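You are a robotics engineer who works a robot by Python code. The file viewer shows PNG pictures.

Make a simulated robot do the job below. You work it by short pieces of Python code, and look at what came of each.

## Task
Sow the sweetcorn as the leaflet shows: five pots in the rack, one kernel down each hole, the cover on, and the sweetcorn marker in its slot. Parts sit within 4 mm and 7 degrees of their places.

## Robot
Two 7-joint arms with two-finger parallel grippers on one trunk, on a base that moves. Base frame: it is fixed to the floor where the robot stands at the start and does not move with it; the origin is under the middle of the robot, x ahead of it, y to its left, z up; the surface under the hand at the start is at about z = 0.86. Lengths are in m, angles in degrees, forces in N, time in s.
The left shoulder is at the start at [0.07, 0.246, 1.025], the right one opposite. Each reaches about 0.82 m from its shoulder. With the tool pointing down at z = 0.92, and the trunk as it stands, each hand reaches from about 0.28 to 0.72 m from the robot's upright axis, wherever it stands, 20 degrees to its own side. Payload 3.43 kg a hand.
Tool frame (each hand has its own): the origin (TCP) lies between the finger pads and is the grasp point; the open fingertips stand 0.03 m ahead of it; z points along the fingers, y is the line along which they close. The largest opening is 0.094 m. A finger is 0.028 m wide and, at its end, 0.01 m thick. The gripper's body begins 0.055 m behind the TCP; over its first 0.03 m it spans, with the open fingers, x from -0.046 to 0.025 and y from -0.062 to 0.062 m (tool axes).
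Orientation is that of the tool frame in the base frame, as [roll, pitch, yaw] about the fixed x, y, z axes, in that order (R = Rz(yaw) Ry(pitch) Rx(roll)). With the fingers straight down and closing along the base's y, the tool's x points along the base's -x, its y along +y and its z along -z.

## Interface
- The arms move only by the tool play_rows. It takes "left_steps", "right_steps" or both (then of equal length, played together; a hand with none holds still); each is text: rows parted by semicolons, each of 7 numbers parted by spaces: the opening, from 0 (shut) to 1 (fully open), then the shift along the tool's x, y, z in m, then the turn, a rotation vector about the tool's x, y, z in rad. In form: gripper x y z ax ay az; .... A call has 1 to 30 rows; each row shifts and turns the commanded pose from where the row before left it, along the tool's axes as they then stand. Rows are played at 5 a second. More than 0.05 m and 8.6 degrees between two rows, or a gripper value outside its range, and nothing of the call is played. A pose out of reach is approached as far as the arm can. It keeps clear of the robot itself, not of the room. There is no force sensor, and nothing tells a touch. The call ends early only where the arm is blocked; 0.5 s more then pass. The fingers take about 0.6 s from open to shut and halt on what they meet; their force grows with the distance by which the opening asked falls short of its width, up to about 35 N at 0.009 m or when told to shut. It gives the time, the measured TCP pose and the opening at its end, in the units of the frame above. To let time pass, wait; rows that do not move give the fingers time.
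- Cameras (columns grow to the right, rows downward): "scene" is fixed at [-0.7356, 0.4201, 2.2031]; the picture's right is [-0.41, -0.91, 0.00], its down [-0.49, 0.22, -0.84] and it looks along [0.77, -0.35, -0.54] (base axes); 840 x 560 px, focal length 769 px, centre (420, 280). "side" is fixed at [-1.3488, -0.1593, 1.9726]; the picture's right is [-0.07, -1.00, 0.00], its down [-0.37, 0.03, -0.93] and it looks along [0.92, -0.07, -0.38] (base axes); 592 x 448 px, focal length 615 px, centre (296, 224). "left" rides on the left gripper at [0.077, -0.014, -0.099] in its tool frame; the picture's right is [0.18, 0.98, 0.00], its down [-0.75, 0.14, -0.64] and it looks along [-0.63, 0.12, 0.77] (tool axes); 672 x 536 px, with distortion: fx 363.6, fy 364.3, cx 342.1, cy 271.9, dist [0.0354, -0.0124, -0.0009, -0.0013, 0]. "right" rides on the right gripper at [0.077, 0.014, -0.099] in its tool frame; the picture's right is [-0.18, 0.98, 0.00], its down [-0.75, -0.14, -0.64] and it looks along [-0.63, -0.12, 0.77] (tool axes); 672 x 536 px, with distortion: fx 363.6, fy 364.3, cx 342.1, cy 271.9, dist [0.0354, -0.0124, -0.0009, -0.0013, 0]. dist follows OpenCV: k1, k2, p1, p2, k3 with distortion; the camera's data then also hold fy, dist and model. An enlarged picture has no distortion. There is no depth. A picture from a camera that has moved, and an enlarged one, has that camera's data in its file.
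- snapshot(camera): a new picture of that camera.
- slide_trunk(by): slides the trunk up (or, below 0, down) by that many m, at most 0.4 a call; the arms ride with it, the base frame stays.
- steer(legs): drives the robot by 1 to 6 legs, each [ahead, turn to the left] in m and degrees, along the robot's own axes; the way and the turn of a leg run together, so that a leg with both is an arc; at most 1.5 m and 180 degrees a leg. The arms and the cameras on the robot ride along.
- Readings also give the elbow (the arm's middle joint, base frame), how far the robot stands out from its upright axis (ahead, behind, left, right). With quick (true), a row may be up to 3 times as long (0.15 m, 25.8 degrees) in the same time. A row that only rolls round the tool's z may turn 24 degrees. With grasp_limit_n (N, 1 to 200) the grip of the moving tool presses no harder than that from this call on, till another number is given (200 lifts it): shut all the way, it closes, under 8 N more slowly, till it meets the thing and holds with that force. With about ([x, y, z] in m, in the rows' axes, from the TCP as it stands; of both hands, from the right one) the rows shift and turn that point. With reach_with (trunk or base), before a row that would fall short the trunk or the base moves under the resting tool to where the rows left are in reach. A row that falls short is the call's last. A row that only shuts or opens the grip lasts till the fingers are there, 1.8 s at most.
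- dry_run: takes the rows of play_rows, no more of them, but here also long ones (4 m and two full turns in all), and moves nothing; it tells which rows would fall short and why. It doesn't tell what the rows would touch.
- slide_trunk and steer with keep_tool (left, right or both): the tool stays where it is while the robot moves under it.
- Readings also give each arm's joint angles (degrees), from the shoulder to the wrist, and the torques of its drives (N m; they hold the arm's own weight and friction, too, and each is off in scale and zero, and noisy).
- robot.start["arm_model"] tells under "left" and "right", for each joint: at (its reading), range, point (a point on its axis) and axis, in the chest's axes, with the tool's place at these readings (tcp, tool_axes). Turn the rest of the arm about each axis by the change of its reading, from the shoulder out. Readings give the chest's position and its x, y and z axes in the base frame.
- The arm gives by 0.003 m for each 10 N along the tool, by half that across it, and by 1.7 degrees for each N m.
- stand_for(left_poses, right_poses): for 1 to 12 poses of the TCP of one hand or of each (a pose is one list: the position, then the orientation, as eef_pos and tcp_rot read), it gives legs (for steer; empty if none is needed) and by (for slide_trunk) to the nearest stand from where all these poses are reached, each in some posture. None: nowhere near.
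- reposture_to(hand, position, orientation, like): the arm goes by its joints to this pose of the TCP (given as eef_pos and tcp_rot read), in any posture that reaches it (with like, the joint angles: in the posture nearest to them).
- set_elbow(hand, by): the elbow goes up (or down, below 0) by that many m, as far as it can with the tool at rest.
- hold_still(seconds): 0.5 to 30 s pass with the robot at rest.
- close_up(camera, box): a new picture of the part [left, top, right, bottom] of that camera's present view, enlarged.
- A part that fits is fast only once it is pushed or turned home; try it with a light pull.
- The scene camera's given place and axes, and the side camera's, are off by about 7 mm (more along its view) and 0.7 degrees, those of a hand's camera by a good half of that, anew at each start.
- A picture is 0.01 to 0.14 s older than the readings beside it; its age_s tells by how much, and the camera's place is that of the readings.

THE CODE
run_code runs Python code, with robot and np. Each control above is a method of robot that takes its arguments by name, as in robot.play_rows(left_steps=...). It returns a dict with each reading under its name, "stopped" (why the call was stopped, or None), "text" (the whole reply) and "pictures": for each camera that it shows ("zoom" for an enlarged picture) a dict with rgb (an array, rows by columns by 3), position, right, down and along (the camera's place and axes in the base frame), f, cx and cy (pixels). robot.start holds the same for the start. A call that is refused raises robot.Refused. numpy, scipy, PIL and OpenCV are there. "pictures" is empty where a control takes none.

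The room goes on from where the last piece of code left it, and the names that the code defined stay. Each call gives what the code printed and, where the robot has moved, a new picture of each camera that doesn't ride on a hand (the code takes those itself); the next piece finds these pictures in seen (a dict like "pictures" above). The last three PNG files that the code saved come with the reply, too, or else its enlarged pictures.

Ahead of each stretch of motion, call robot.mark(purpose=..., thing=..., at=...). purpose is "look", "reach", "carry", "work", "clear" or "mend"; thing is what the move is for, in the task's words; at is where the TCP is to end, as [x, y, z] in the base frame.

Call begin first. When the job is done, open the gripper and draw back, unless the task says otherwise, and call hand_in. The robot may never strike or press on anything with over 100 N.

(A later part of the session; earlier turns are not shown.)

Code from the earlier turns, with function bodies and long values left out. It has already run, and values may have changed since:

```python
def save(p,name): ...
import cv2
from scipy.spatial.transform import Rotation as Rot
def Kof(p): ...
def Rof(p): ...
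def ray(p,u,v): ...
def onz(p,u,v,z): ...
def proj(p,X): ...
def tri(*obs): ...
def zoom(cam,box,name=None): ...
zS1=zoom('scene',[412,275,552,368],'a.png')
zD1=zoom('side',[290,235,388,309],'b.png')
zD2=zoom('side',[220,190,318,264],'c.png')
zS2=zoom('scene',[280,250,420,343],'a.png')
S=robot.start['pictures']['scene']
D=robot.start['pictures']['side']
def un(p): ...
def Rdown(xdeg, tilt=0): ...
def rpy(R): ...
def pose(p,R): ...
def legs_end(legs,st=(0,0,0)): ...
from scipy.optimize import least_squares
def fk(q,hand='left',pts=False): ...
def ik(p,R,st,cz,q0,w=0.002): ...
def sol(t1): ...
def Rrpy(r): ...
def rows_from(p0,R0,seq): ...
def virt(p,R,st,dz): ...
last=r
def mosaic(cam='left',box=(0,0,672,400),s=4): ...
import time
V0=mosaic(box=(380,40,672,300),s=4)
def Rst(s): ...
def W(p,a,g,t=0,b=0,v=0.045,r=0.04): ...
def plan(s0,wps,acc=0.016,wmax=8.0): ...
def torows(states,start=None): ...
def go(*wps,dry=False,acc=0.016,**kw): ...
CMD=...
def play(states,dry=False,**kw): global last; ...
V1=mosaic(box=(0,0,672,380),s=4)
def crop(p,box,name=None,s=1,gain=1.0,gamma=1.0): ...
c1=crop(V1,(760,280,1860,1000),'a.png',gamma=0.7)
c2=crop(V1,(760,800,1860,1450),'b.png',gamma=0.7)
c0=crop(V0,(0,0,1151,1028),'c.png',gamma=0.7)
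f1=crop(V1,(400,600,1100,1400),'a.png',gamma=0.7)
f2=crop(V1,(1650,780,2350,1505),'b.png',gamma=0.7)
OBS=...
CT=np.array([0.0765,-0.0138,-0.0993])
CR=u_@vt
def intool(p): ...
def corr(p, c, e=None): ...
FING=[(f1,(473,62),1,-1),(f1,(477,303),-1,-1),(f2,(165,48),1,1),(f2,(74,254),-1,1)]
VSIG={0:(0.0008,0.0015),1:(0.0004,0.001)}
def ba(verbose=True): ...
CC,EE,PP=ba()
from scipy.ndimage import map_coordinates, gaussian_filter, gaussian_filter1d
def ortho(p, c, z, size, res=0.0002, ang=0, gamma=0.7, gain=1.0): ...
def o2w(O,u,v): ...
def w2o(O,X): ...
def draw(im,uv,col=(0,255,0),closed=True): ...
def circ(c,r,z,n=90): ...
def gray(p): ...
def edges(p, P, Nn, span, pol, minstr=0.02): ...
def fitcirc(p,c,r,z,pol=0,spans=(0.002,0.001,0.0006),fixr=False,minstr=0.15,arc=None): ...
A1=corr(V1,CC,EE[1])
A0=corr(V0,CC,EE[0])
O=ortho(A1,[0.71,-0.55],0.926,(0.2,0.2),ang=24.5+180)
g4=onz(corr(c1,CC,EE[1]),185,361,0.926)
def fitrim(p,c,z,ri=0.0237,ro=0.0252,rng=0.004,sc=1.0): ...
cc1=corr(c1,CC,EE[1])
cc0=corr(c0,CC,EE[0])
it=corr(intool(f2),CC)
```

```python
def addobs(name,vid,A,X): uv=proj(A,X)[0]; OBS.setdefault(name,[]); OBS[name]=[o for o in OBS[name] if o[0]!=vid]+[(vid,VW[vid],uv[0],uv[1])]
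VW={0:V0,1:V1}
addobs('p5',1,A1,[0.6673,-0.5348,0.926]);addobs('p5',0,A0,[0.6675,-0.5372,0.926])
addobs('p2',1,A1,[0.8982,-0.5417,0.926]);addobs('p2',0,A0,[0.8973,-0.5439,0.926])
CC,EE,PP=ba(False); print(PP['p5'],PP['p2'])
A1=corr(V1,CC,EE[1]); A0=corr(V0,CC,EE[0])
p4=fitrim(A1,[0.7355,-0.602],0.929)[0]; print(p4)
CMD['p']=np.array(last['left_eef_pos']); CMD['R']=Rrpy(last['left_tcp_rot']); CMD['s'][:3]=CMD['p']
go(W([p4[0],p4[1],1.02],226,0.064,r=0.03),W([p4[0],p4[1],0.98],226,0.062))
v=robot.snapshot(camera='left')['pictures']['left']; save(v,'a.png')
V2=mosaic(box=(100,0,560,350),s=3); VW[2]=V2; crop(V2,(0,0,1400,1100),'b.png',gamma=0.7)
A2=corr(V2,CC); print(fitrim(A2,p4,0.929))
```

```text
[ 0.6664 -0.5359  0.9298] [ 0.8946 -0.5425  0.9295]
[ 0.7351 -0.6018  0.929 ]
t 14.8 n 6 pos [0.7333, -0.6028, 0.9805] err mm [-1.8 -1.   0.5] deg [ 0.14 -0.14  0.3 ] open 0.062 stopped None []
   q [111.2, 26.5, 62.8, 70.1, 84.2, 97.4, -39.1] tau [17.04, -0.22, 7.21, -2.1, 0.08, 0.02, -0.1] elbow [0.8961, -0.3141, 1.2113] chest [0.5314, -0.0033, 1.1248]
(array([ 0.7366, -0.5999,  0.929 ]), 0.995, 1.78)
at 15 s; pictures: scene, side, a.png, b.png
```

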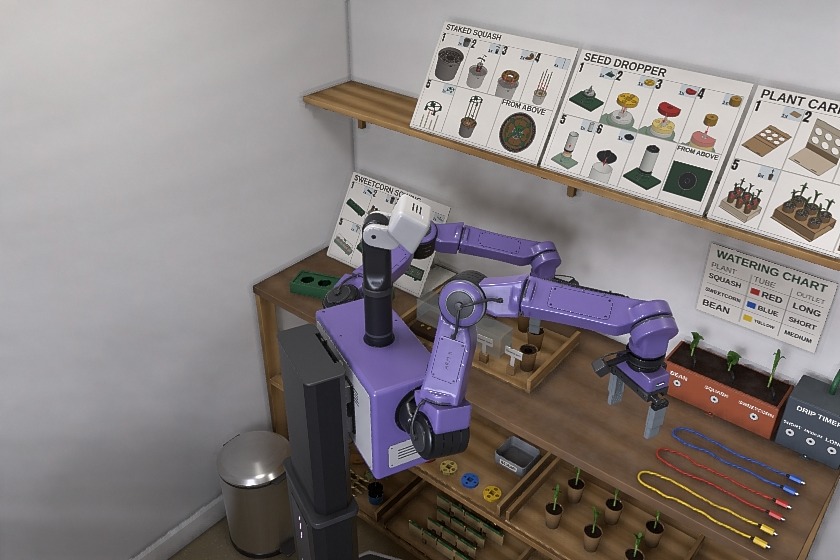

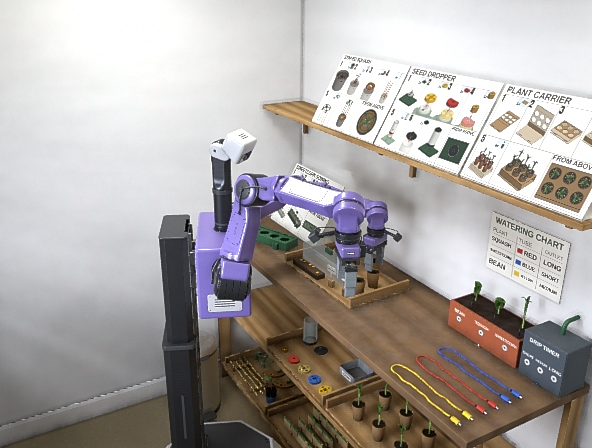

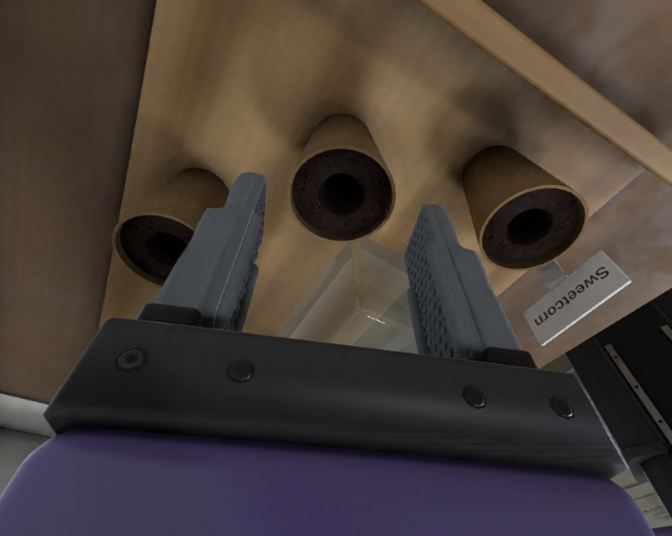

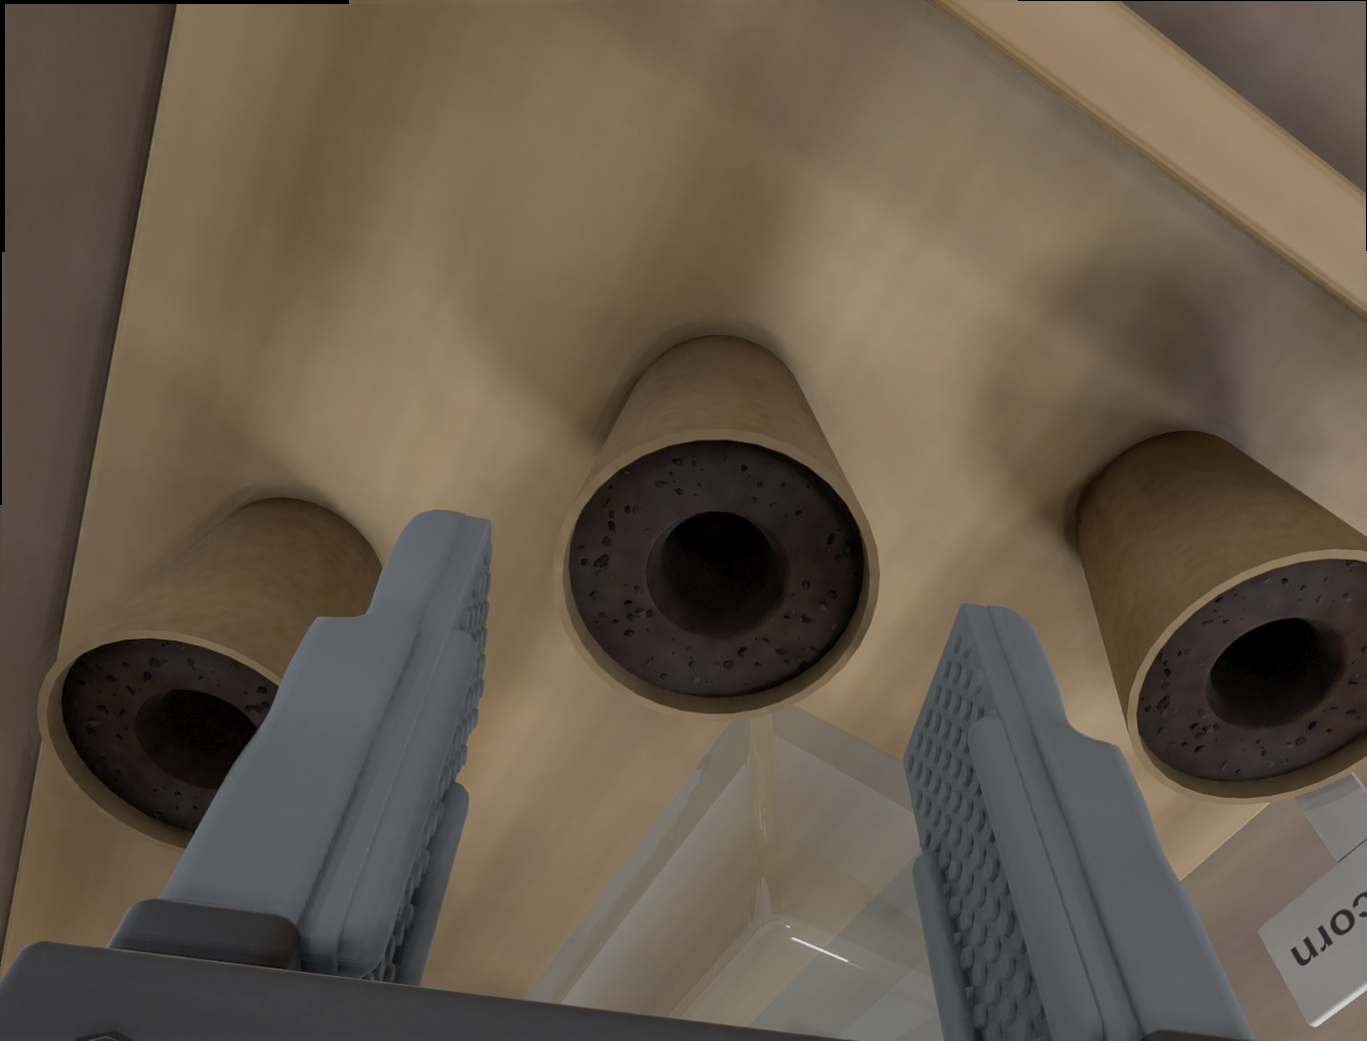

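```python
def tcp_from(p):
    R=Rof(p).T@CR; u_,_,vt=np.linalg.svd(R); R=u_@vt; return np.array(p['position'])-R@CT,R
for V in (V0,V1,V2):
    t,R=tcp_from(V); print(t,V['tcp'],(t-V['tcp'])*1000,np.degrees(Rot.from_matrix(R@V['R'].T).as_rotvec()))
print(tcp_from(v)[0], tcp_from(robot.snapshot(camera='left')['pictures']['left'])[0])
V2b=mosaic(box=(440,120,672,350),s=3); VW[2]=V2
addobs('p4',2,A2,fitrim(A2,p4,0.929)[0]); addobs('p4',1,A1,p4)
A2b=corr(V2b,CC); x=fitrim(A2b,PP['p5'],0.929); print(x); addobs('p5',2,A2,x[0])
x=fitrim(A2,[0.829,-0.625],0.929); print(x); addobs('p3',2,A2,x[0]); x=fitrim(A0,[0.829,-0.625],0.929); print(x); addobs('p3',0,A0,x[0])
cb=crop(V2b,(0,0,800,800),'a.png',gamma=0.7)
FING+=[]
CC,EE,PP=ba()
```

```text
[ 0.4926 -0.4253  1.2758] [ 0.4925 -0.4271  1.2759] [ 0.0586  1.8099 -0.0861] [ 0.0772 -0.021  -0.0254]
[ 0.6708 -0.5629  1.0756] [ 0.6707 -0.5631  1.0751] [0.0842 0.2148 0.5432] [ 0.0588  0.0794 -0.0119]
[ 0.7356 -0.6018  0.9799] [ 0.7333 -0.6028  0.9805] [ 2.2609  1.0213 -0.6267] [ 0.1159  0.0347 -0.0934]
[ 0.7356 -0.6018  0.9799] [ 0.7356 -0.6018  0.9799]
(array([ 0.668 , -0.5336,  0.929 ]), 0.995, 1.84)
(array([ 0.8304, -0.6225,  0.929 ]), 0.99, 1.04)
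(array([ 0.8286, -0.6243,  0.929 ]), 0.985, 1.16)
  fing [-0.0549 -0.1507]
  fing [-0.3905 -1.3372]
  fing [1.2232 0.8919]
  fing [-2.9443  0.6682]
cost 7.797277127523769 c [-0.2583 -2.3848 -2.1095] [-0.2576  0.182  -0.3489] sd [0.4621 0.5099 1.2987] [0.1364 0.1504 0.1391] fw [0.0137 0.0471 0.03  ]
view 0 [0.2739 0.1221 0.1554] [ 0.0217 -0.018  -0.0048]
view 1 [0.4379 0.3002 0.0936] [ 0.0207 -0.0406  0.0089]
view 2 [-0.5471 -0.3382 -0.1335] [-0.0239  0.0204  0.0204]
mL [ 0.6851 -0.4722  0.9493] [0.6 0.7 1.4]
mR [ 0.6381 -0.4979  0.9487] [0.6 0.6 1.3]
rL [ 0.7679 -0.4275  0.9482] [0.8 0.8 1.4]
rR [ 0.7214 -0.4529  0.9495] [0.7 0.7 1.4]
k5 [ 0.8188 -0.3952  0.8898] [1.1 1.  1.8]
k4 [ 0.8707 -0.3841  0.8888] [1.3 1.1 1.9]
p5 [ 0.6672 -0.5353  0.93  ] [0.5 0.6 1.3]
hs [ 0.65   -0.4839  0.8931] [0.6 0.7 1.6]
hsb [ 0.6499 -0.4841  0.866 ] [0.6 0.7 1.7]
hr [ 0.7289 -0.4413  0.8934] [0.8 0.8 1.7]
hrb [ 0.7287 -0.4411  0.8663] [0.8 0.8 1.8]
to [ 0.5774 -0.4916  0.9006] [0.6 0.7 1.4]
ti [ 0.5868 -0.487   0.9024] [0.6 0.7 1.4]
p2 [ 0.8952 -0.5412  0.9301] [1.5 1.  1.8]
p4 [ 0.7354 -0.6011  0.9304] [0.8 0.7 1.6]
p3 [ 0.829  -0.6229  0.9299] [1.2 0.8 1.6]
at 15 s; pictures: a.png
```

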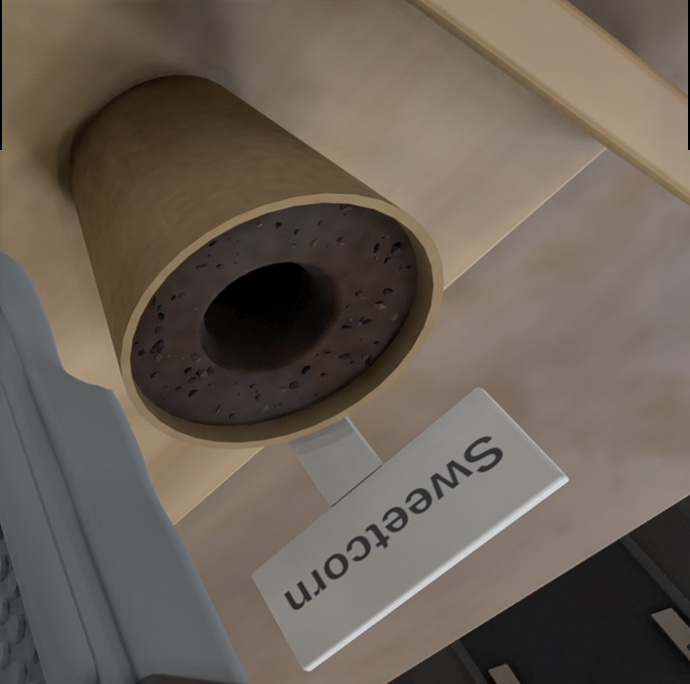

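```python
OBS['mR'].append((2,cb,567,480)); OBS['mL'].append((2,cb,309,669))
CC,EE,PP=ba(False); print(CC[:3]*1000,np.degrees(CC[3:]),PP['p4'],PP['mR'],PP['mL'],EE[2][:3]*1000)
p4=fitrim(corr(V2,CC),PP['p4'],0.930)[0]; print(p4)
def grip(g,n=1,**kw):
    s=CMD['s'].copy(); s[6]=g; play([s]*n,**kw)
def look(box=(100,0,560,350),s=3,wait=0.6):
    time.sleep(wait); V=mosaic(box=box,s=s); V['tcp'],V['R']=tcp_from(V)
    print('  settled',V['tcp'],'err',((V['tcp']-CMD['p'])*1000).round(1),np.degrees(Rot.from_matrix(V['R']@CMD['R'].T).as_rotvec()).round(2)); return V
robot.mark(purpose='reach',thing='first pot',at=[float(p4[0]),float(p4[1]),0.938])
go(W([p4[0],p4[1],0.938],226,0.062,v=0.018),acc=0.01)
grip(0,grasp_limit_n=12)
V3=look(box=(200,130,490,350)); crop(V3,(0,0,1400,1100),'a.png',gamma=0.7)
print(fitrim(corr(V3,CC),p4,0.930))
```

```text
[-0.3233 -2.3863 -2.1973] [-0.2617  0.2044 -0.3512] [ 0.7355 -0.601   0.9301] [ 0.6382 -0.4977  0.9484] [ 0.685  -0.4721  0.9495] [-0.5551 -0.4015 -0.0931]
[ 0.7362 -0.6004  0.93  ]
t 16.1 n 4 pos [0.7374, -0.6006, 0.9376] err mm [ 1.2 -0.2 -0.4] deg [ 0.14 -0.14  0.1 ] open 0.062 stopped None []
   q [107.1, 27.4, 62.6, 71.5, 83.4, 92.4, -36.1] tau [17.18, -0.33, 7.27, -2.28, 0.18, 0.04, -0.17] elbow [0.9035, -0.3167, 1.1899] chest [0.5314, -0.0031, 1.1248]
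t 17.4 n 1 pos [0.7373, -0.6011, 0.9375] err mm [ 1.1 -0.7 -0.5] deg [ 0.14 -0.14  0.1 ] open 0.049 stopped None []
   q [107.0, 27.3, 62.6, 71.3, 83.4, 92.4, -36.2] tau [17.25, -1.01, 7.21, -2.13, 0.15, 0.07, -0.17] elbow [0.9011, -0.3159, 1.1933] chest [0.5313, -0.0031, 1.1248]
  settled [ 0.7367 -0.6012  0.9386] err [ 0.5 -0.8  0.6] [ 0.25 -0.14  0.21]
(array([ 0.7365, -0.6014,  0.93  ]), 1.0, 1.57)
at 17 s; pictures: scene, side, a.png
```

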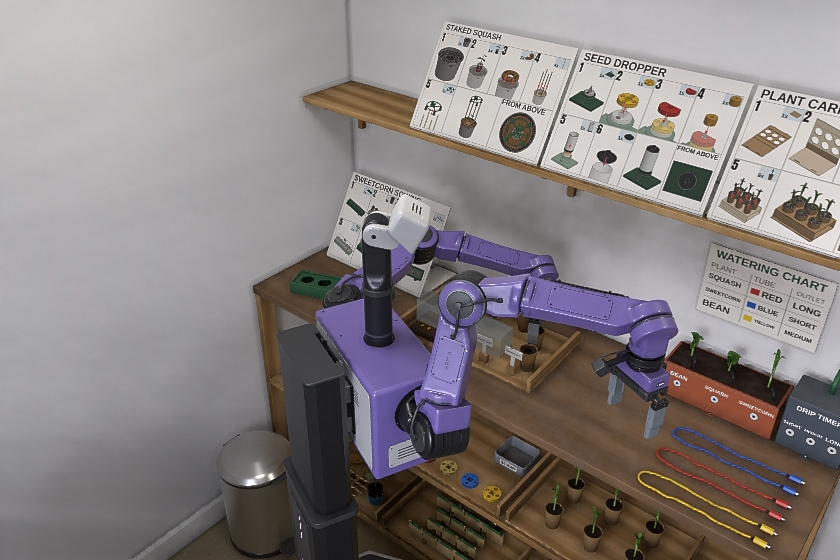

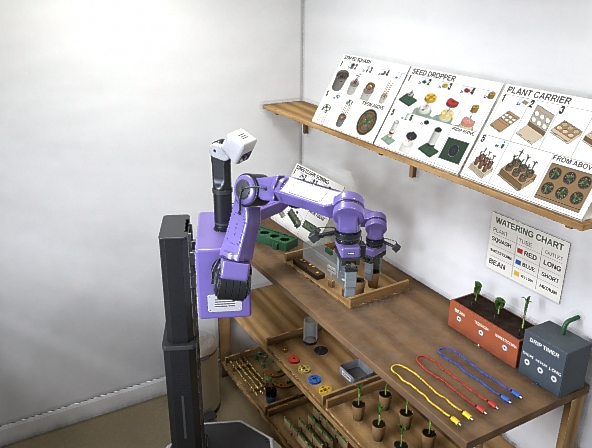

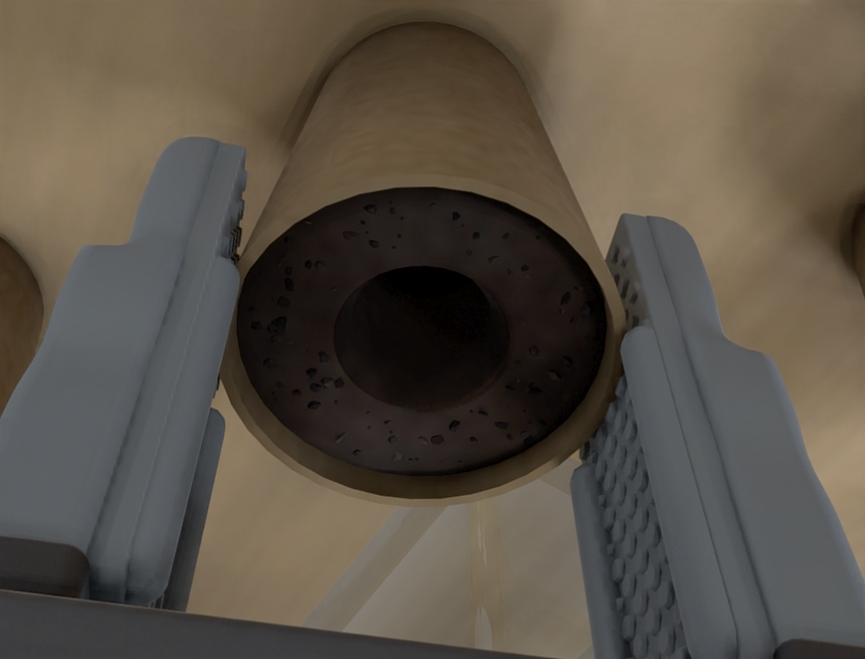

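```python
def pnp(obs):
    def f(c): return np.r_[np.concatenate([(proj(corr(p,c),X)[0]-uv)/2 for p,uv,X in obs]),c[:3]/[0.007,0.007,0.014],c[3:]/0.012]
    s=least_squares(f,np.zeros(6),x_scale=0.001,loss='soft_l1'); print(s.x,s.fun[:-6].round(1)); return s.x
CS=pnp([(zS1,(203,357),PP['k4']),(zS1,(271,411),PP['k5']),(zS1,(471,187),PP['p2']),(zS1,(683,219),PP['p3']),(zS1,(558,425),PP['mL']),(zS1,(663,470),PP['mR']),(zS1,(386,351),PP['rL']),(zS1,(485,393),PP['rR'])])
CD=pnp([(zD1,(142,193),PP['k4']),(zD1,(165,227),PP['k5']),(zD1,(373,118),PP['p2']),(zD1,(519,157),PP['p3']),(zD1,(505,220),PP['p4']),(zD1,(419,273),PP['p5']),(zD1,(312,232),PP['mL']),(zD1,(366,266),PP['mR']),(zD1,(225,178),PP['rL'])])
s2=corr(zS2,CS); d2=corr(zD2,CD)
for n,a,b in [('h1',(165,179),(154,218)),('h2',(267,199),(212,237)),('corner',(128,121),(155,186))]: print(n,*tri((s2,*a),(d2,*b)))
for a in [(165,179),(267,199),(371,219),(475,240)]: print(onz(s2,*a,0.89))
print('p1',onz(corr(zS1,CS),337,133,0.93))
h1=onz(s2,165,179,0.89)
wp=[W([p4[0],p4[1],1.05],226,0,r=0.045,v=0.03),W([h1[0],h1[1],1.04],226.4,0)]
go(*wp,dry=True)
```

```text
[ 0.0019  0.0005 -0.0044  0.0049 -0.0049 -0.0059] [-0.2  0.4  0.1 -0.6 -0.4 -0.2 -0.2 -0.1  1.4  0.1 -0.1  0.6  0.5  0.4 -0.5 -0.8]
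[ 0.0025  0.0033  0.0028  0.0032 -0.0042 -0.0092] [-0.4  0.1  0.2 -0.4 -0.  -0.8 -3.5 -0.3 -0.   0.1 -0.1 -0.3  0.9  0.5  0.1  1.2  0.5  0. ]
h1 [ 1.3196 -0.1069  0.889 ] [0.0006851751988407586, 0.0006851751988407983]
h2 [ 1.2799 -0.1512  0.8883] [0.0009980765519000186, 0.0009980765519004545]
corner [ 1.3867 -0.1066  0.8886] [0.0012267422028529016, 0.0012267422028529962]
[ 1.3171 -0.1059  0.89  ]
[ 1.2759 -0.1496  0.89  ]
[ 1.2349 -0.1937  0.89  ]
[ 1.1935 -0.2368  0.89  ]
p1 [ 0.9647 -0.503   0.93  ]
23 rows: every row is in reach
at 17 s; pictures: scene, side
```

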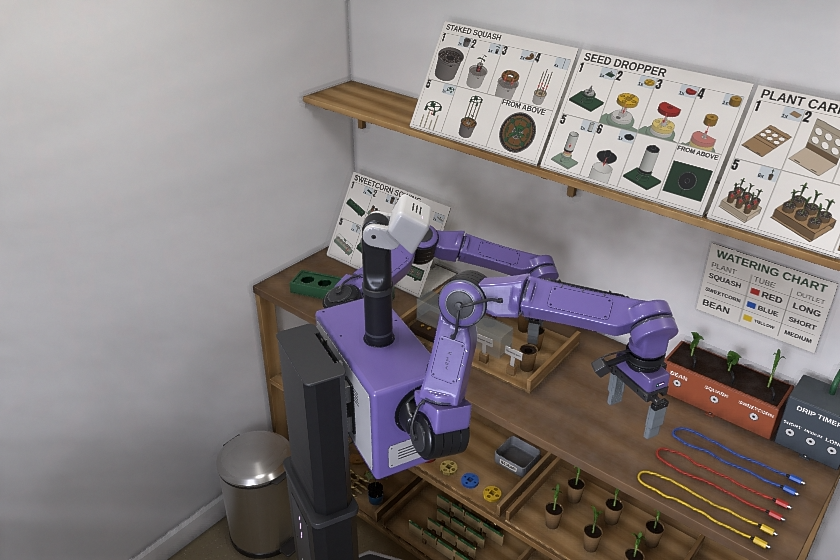

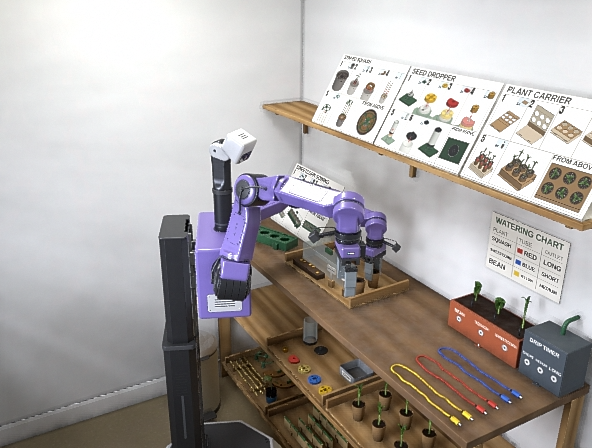

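```python
robot.mark(purpose='carry',thing='first pot',at=[float(h1[0]),float(h1[1]),0.938])
go(*wp)
V4=look(box=(120,0,560,350),s=3); crop(V4,(0,0,1400,1100),'a.png',gamma=0.7)
```

```text
t 22.6 n 23 pos [1.316, -0.1067, 1.0384] err mm [-1.1 -0.8 -1.6] deg [-0.21  0.07 -0.3 ] open 0.0488 stopped None []
   q [94.2, 117.8, 107.2, 69.4, 26.8, 139.6, -150.6] tau [-1.77, -1.59, 7.54, 2.21, 0.1, 0.02, -0.13] elbow [1.0433, 0.0611, 1.1244] chest [0.5313, -0.0035, 1.1257]
  settled [ 1.3168 -0.1051  1.0388] err [-0.3  0.8 -1.2] [-0.11 -0.04 -0.18]
at 23 s; pictures: scene, side, a.png
```

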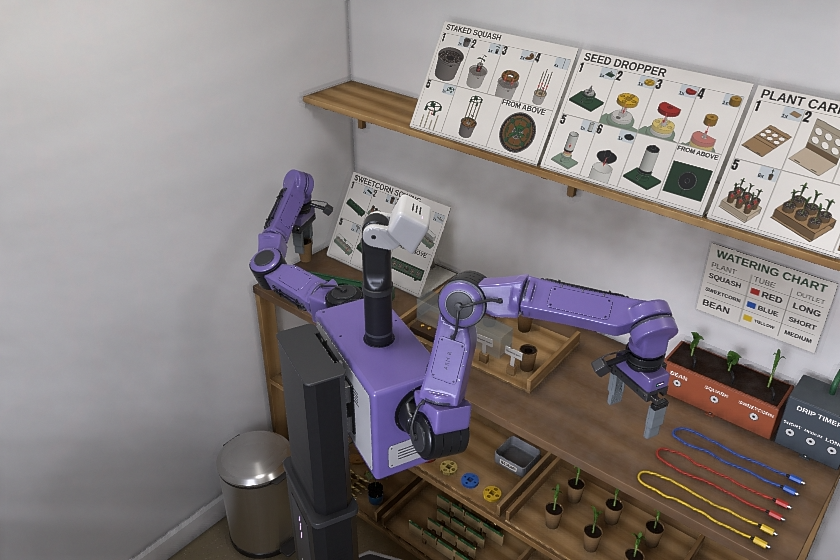

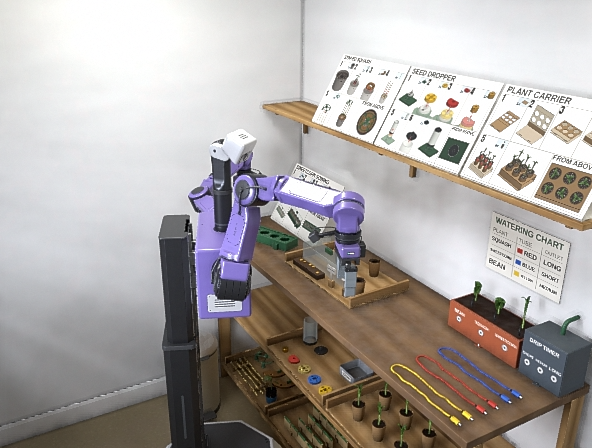

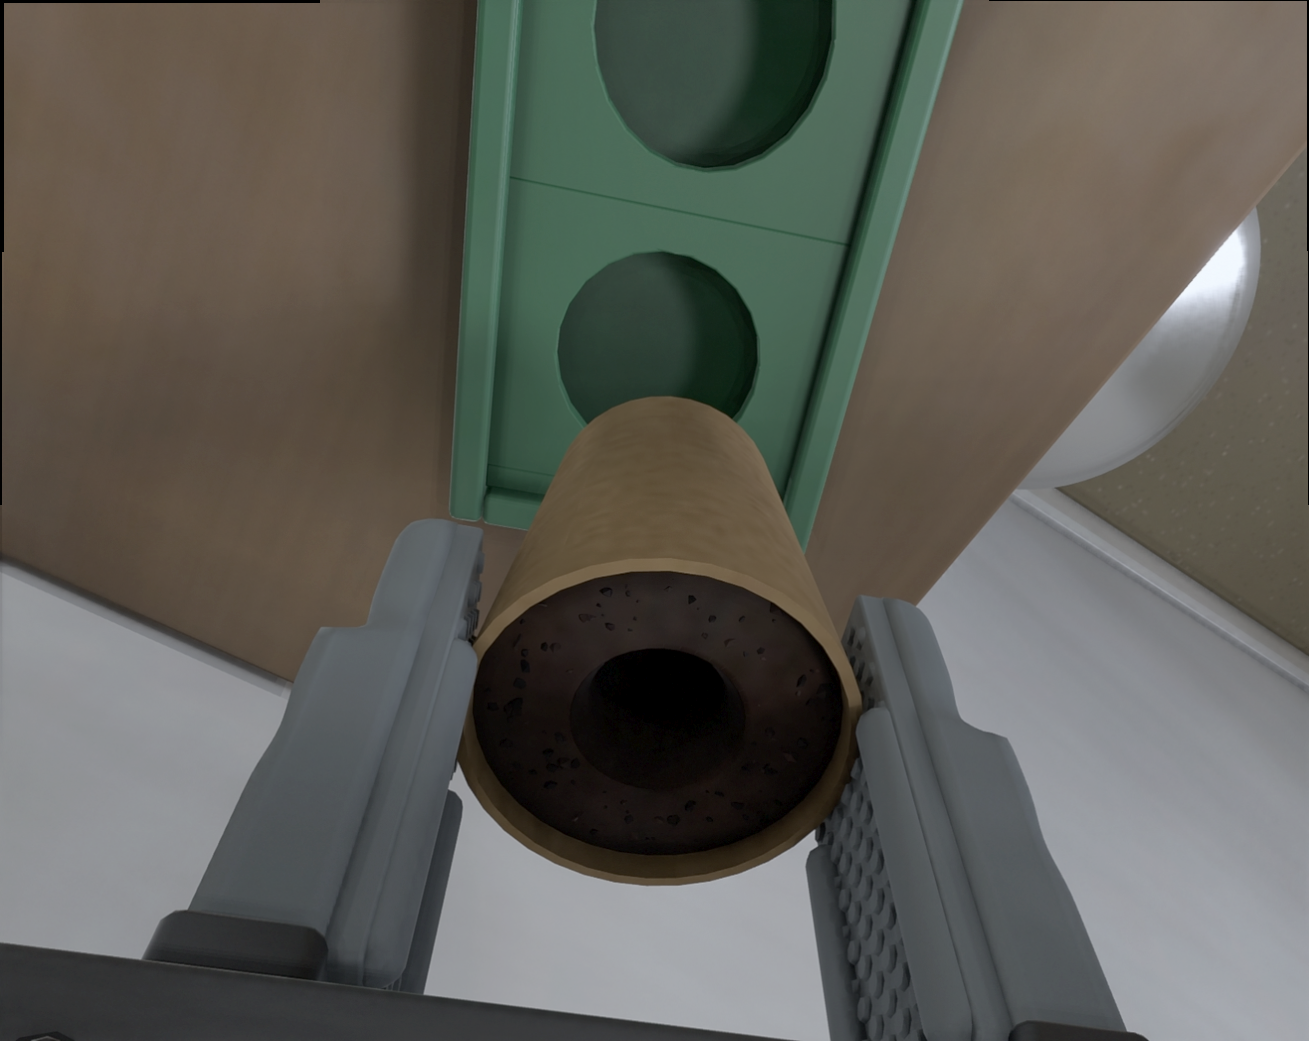

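```python
A4=corr(V4,CC); VW[4]=V4
for z in (0.884,0.888,0.892):
    a=fitcirc(A4,onz(A4,659,350,z),0.0225,z,pol=1,minstr=0.1); b=fitcirc(A4,onz(A4,714,35,z),0.0225,z,pol=1,minstr=0.1); print(z,a,b,np.linalg.norm(a[0]-b[0]),np.degrees(np.arctan2(*(a[0]-b[0])[::-1])))
O=ortho(A4,[1.305,-0.12],0.888,(0.18,0.12),res=0.00015,ang=226.4); save(O,'a.png')
def potinhand(V):
    A=corr(V,CC); t=V['tcp']; x,sc,q=fitrim(A,t,t[2]-0.0085); rim=V['R'].T@(x-t)
    zb=t[2]-0.0085-0.064
    cb_,rb,n=fitcirc(A,x,0.0195,zb,pol=0,arc=(CMD['s'][3],60),minstr=0.1)
    return rim.round(4),sc,q,(V['R'].T@(np.r_[cb_,zb]-t)).round(4),round(rb,4),n
print(potinhand(V4)); print(potinhand(V3))
```

```text
0.884 (array([ 1.3175, -0.105 ]), np.float64(0.022387972633199412), 105) (array([ 1.2757, -0.1501]), np.float64(0.02256846588840622), 91) 0.061476594865990275 47.24195430599888
0.888 (array([ 1.3168, -0.106 ]), np.float64(0.02203553616992884), 105) (array([ 1.2757, -0.1504]), np.float64(0.02221390439134602), 92) 0.060507598184854475 47.242331375323694
0.892 (array([ 1.316 , -0.1071]), np.float64(0.021683606042653444), 106) (array([ 1.2756, -0.1508]), np.float64(0.021859340065877447), 92) 0.05953930242539237 47.242675429005466
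(array([0.0007, 0.0001, 0.0085]), 0.98, 1.76, array([0.002 , 0.0006, 0.0725]), np.float64(0.0183), 60)
(array([0.0004, 0.    , 0.0085]), 1.0, 1.57, array([0.0009, 0.0004, 0.0725]), np.float64(0.0183), 59)
at 23 s; pictures: a.png
```

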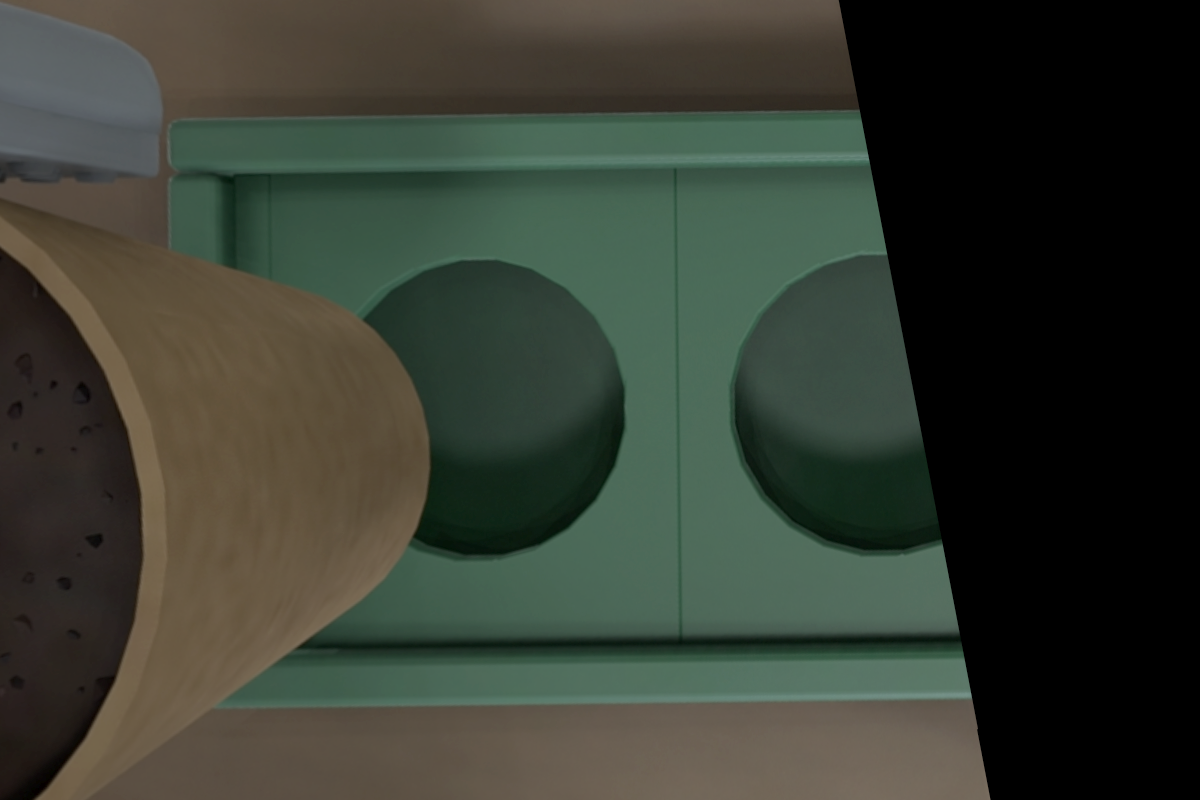

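```python
def potinhand(V,dz=0.0085):
    A=corr(V,CC); t=V['tcp']; x=t.copy()
    for i in range(2):
        x,sc,q=fitrim(A,x,t[2]-dz); x=A['position']+(x-A['position'])*1.0/sc; dz=t[2]-x[2]
    zb=x[2]-0.064
    cb_,rb,n=fitcirc(A,x,0.0185,zb,pol=0,arc=(CMD['s'][3],70),minstr=0.1,fixr=True,spans=(0.003,0.001,0.0006))
    return (V['R'].T@(x-t)).round(4),q,(V['R'].T@(np.r_[cb_,zb]-t)).round(4),n
print(potinhand(V3));print(potinhand(V4))
print(o2w(O,476,408),o2w(O,880,403))
h1=o2w(O,476,408)
go(W([h1[0],h1[1],0.977],227.2,0,v=0.025),acc=0.01)
V5=look(box=(170,0,520,330),s=3); crop(V5,(0,0,1400,1100),'a.png',gamma=0.7); print(potinhand(V5))
A5=corr(V5,CC); O5=ortho(A5,[1.305,-0.12],0.888,(0.18,0.12),res=0.00015,ang=226.4)
for c in (h1,o2w(O,880,403)): draw(O5['rgb'],w2o(O5,circ(c,0.0225,0)),(255,0,0))
save(O5,'b.png')
```

```text
(array([0.0004, 0.    , 0.0085]), 1.57, array([0.0006, 0.0005, 0.0725]), 61)
(array([-0.0006,  0.0003,  0.0102]), 1.76, array([0.0012, 0.0007, 0.0742]), 66)
[ 1.317  -0.1057  0.888 ] [ 1.2757 -0.1501  0.888 ]
t 24.1 n 5 pos [1.3148, -0.1063, 0.9765] err mm [-2.2 -0.6 -0.5] deg [ 0.   0.  -0.2] open 0.0488 stopped None []
   q [105.5, 120.8, 93.7, 72.9, 29.8, 130.5, -142.7] tau [-1.49, -4.82, 7.58, 2.38, 0.18, 0.01, -0.12] elbow [1.0393, 0.0692, 1.0946] chest [0.5312, -0.0035, 1.1257]
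  settled [ 1.3153 -0.1062  0.9766] err [-1.7 -0.5 -0.4] [0.06 0.06 0.05]
(array([-0.0007,  0.0003,  0.0101]), 1.73, array([0.0012, 0.0008, 0.0741]), 66)
at 24 s; pictures: scene, side, a.png, b.png
```

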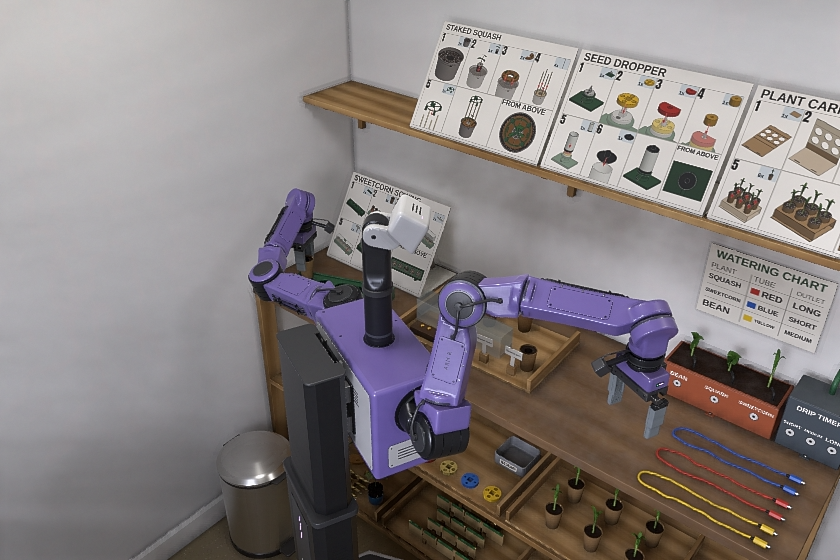

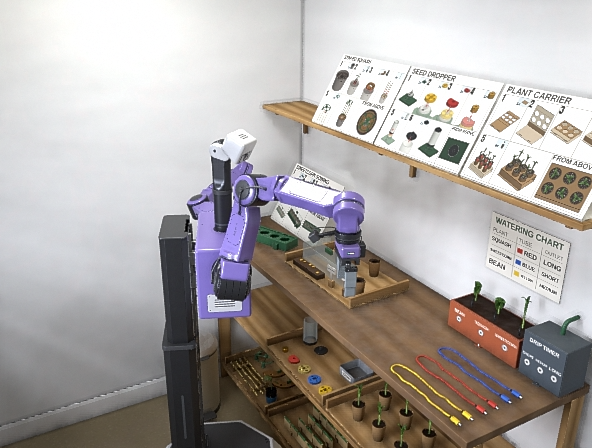

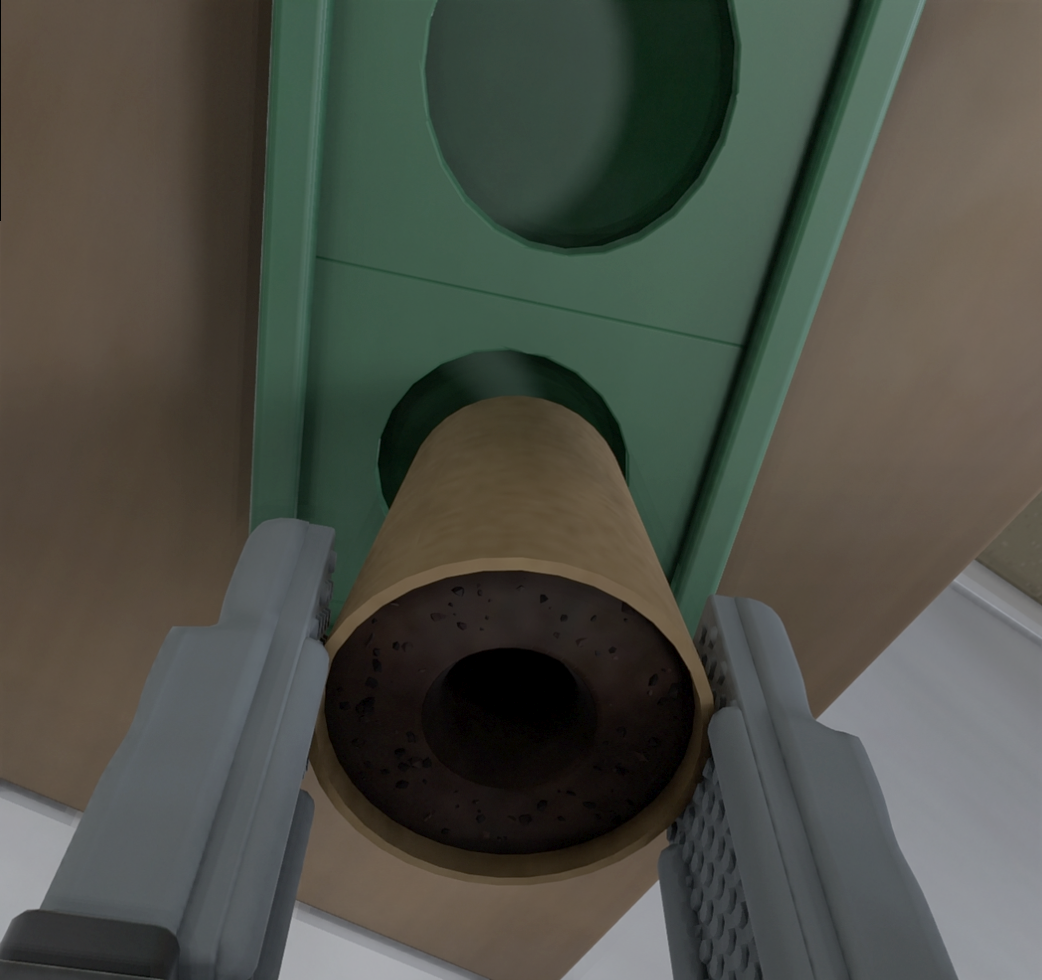

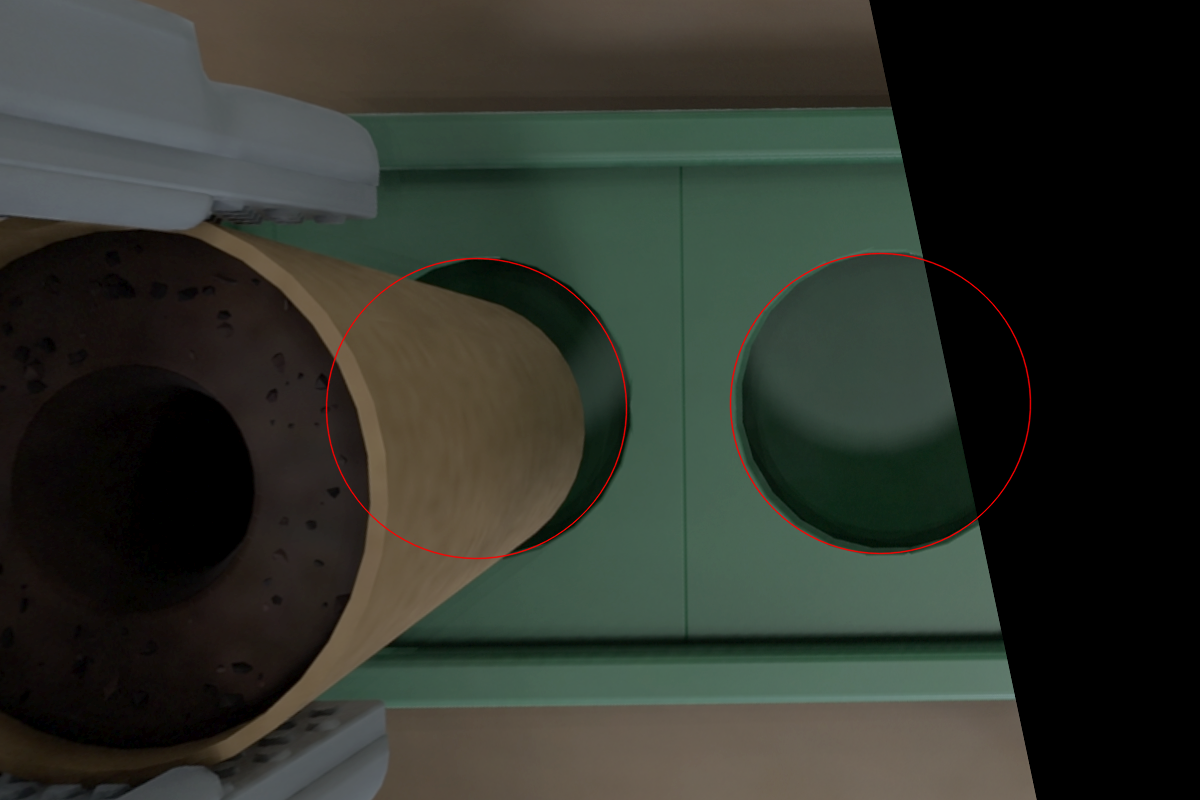

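```python
tx=h1[:2]+[0.0016,-0.0001]
go(W([tx[0],tx[1],0.966],227.2,0,v=0.012,r=0.005),W([tx[0],tx[1],0.9385],227.2,0,v=0.012),acc=0.008)
V6=look(box=(170,0,520,330),s=3); print(potinhand(V6)); crop(V6,(0,0,1400,1100),'a.png',gamma=0.7)
robot.mark(purpose='clear',thing='first pot',at=[float(tx[0]),float(tx[1]),1.0])
grip(0.064)
V7=look(box=(170,0,520,330),s=3); print(potinhand(V7)); crop(V7,(0,0,1400,1100),'b.png',gamma=0.7)
```

```text
t 25.5 n 5 pos [1.318, -0.1072, 0.9379] err mm [-0.6 -1.4 -0.6] deg [ 0.   0.  -0.2] open 0.0488 stopped None []
   q [111.1, 121.7, 86.2, 72.4, 31.5, 124.6, -139.5] tau [-1.39, -6.22, 7.6, 3.02, 0.23, 0.02, -0.11] elbow [1.0367, 0.0714, 1.0751] chest [0.5314, -0.0035, 1.1257]
  settled [ 1.3188 -0.1075  0.9396] err [ 0.2 -1.7  1.1] [ 0.05 -0.03 -0.16]
(array([-0.0007,  0.0003,  0.0101]), 1.7, array([-0.0046,  0.005 ,  0.0741]), 28)
t 26.1 n 1 pos [1.3181, -0.1072, 0.9376] err mm [-0.5 -1.4 -0.9] deg [ 0.   0.  -0.2] open 0.0642 stopped None []
   q [111.2, 121.7, 86.1, 72.3, 31.5, 124.5, -139.5] tau [-1.58, -7.06, 7.61, 2.73, 0.18, 0.09, -0.15] elbow [1.0367, 0.0714, 1.0751] chest [0.5312, -0.0035, 1.1257]
  settled [ 1.3189 -0.1075  0.9394] err [ 0.3 -1.7  0.9] [ 0.04 -0.03 -0.16]
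(array([0.0016, 0.0016, 0.013 ]), 1.84, array([ 0.0037, -0.001 ,  0.077 ]), 16)
at 26 s; pictures: scene, side, a.png, b.png
```

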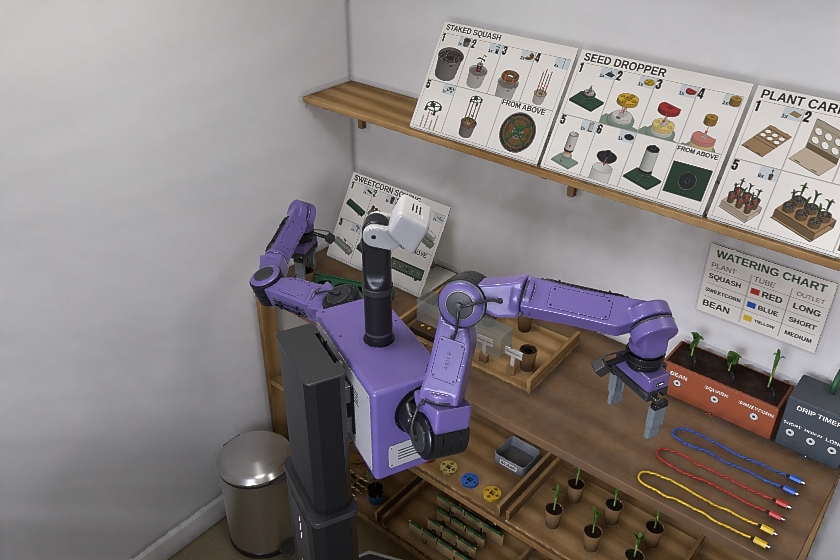

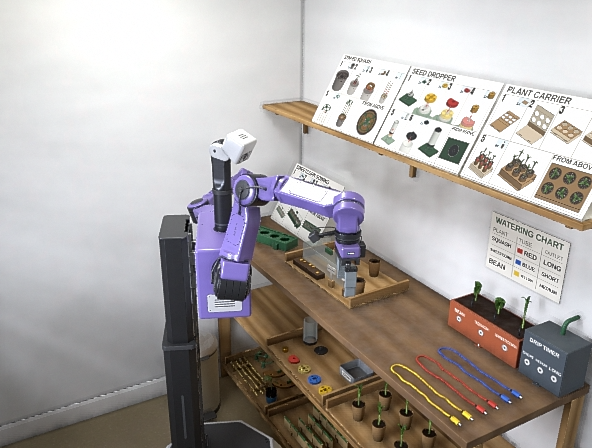

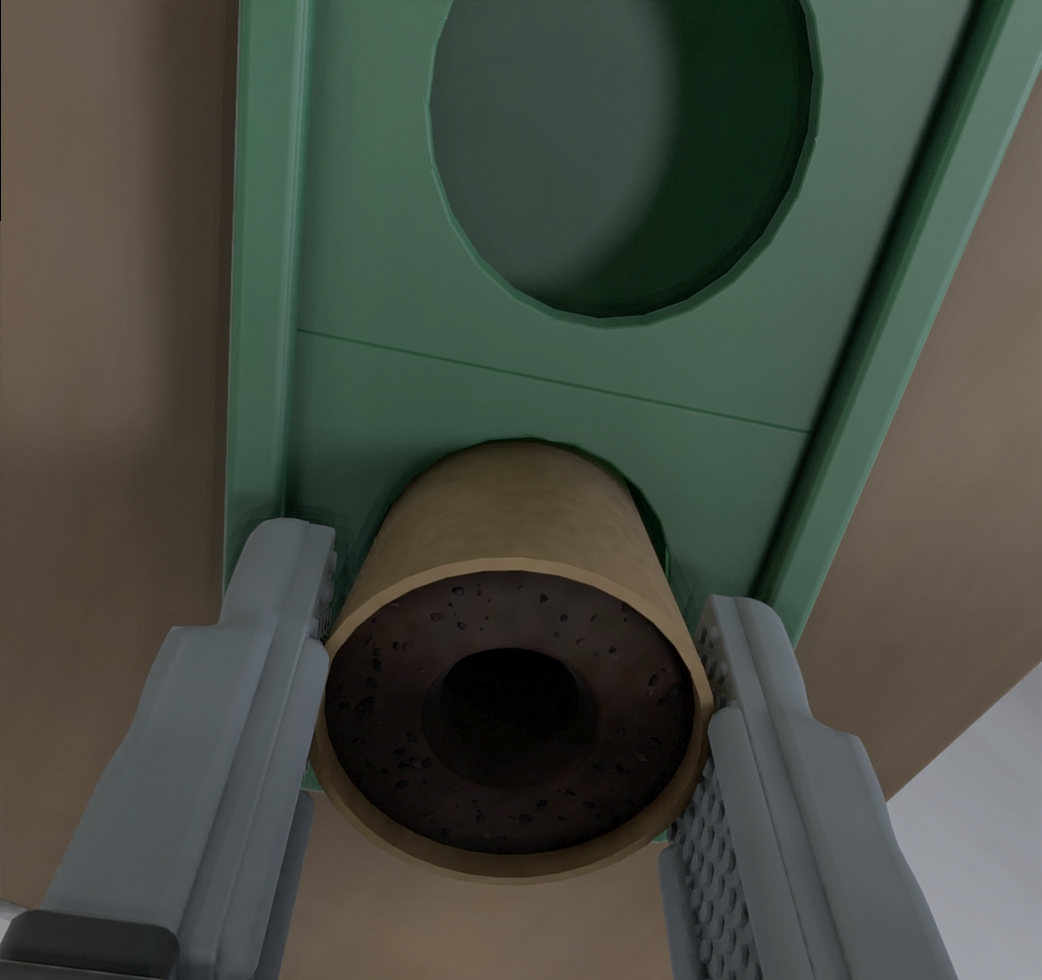

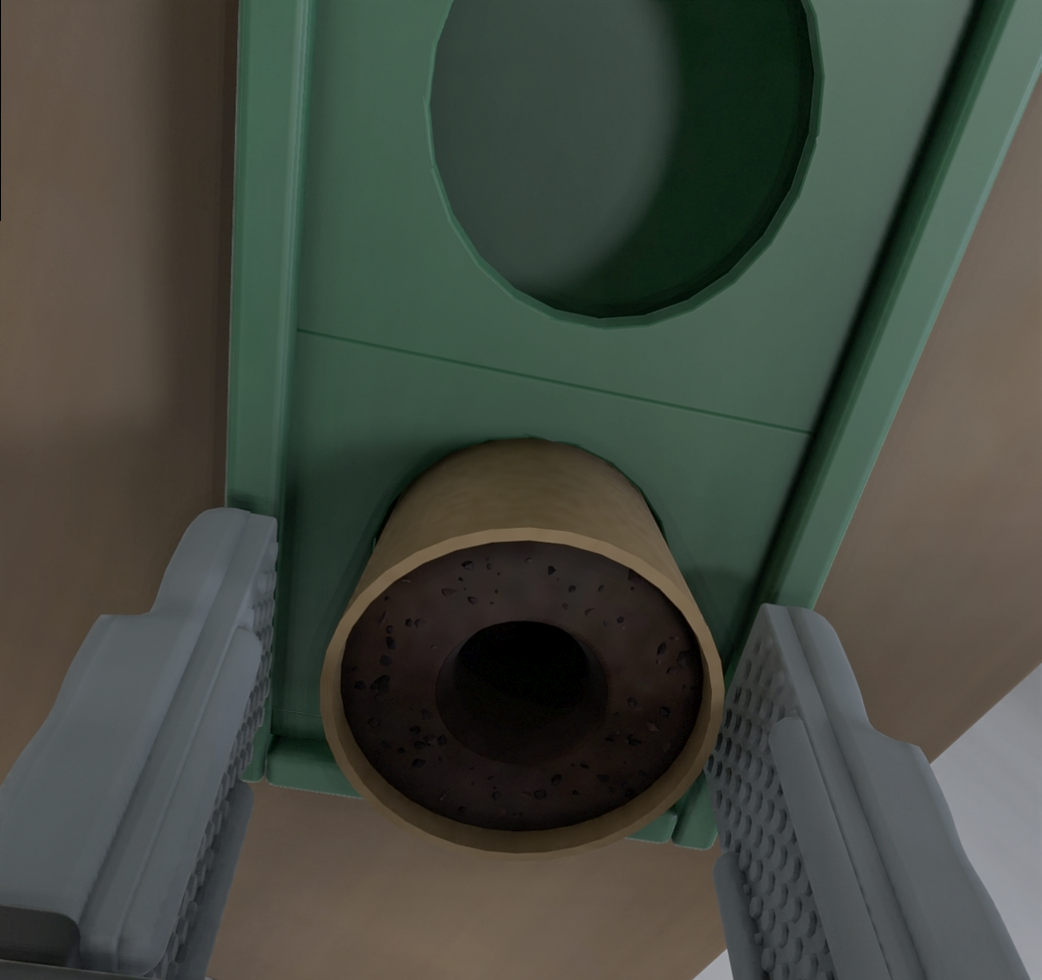

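```python
zb1=zoom('scene',[530,160,670,253],'a.png'); zb2=zoom('side',[365,140,463,214],'b.png')
Sc=corr(S,CS); Dc=corr(D,CD)
print('wall foot',un(onz(corr(zS1,CS),500,85,0.86)),un(onz(corr(zS1,CS),800,213,0.86)))
```

```text
wall foot [0.6971 1.0378 0.86  ] [0.5084 1.0426 0.86  ]
at 26 s; pictures: a.png, b.png
```

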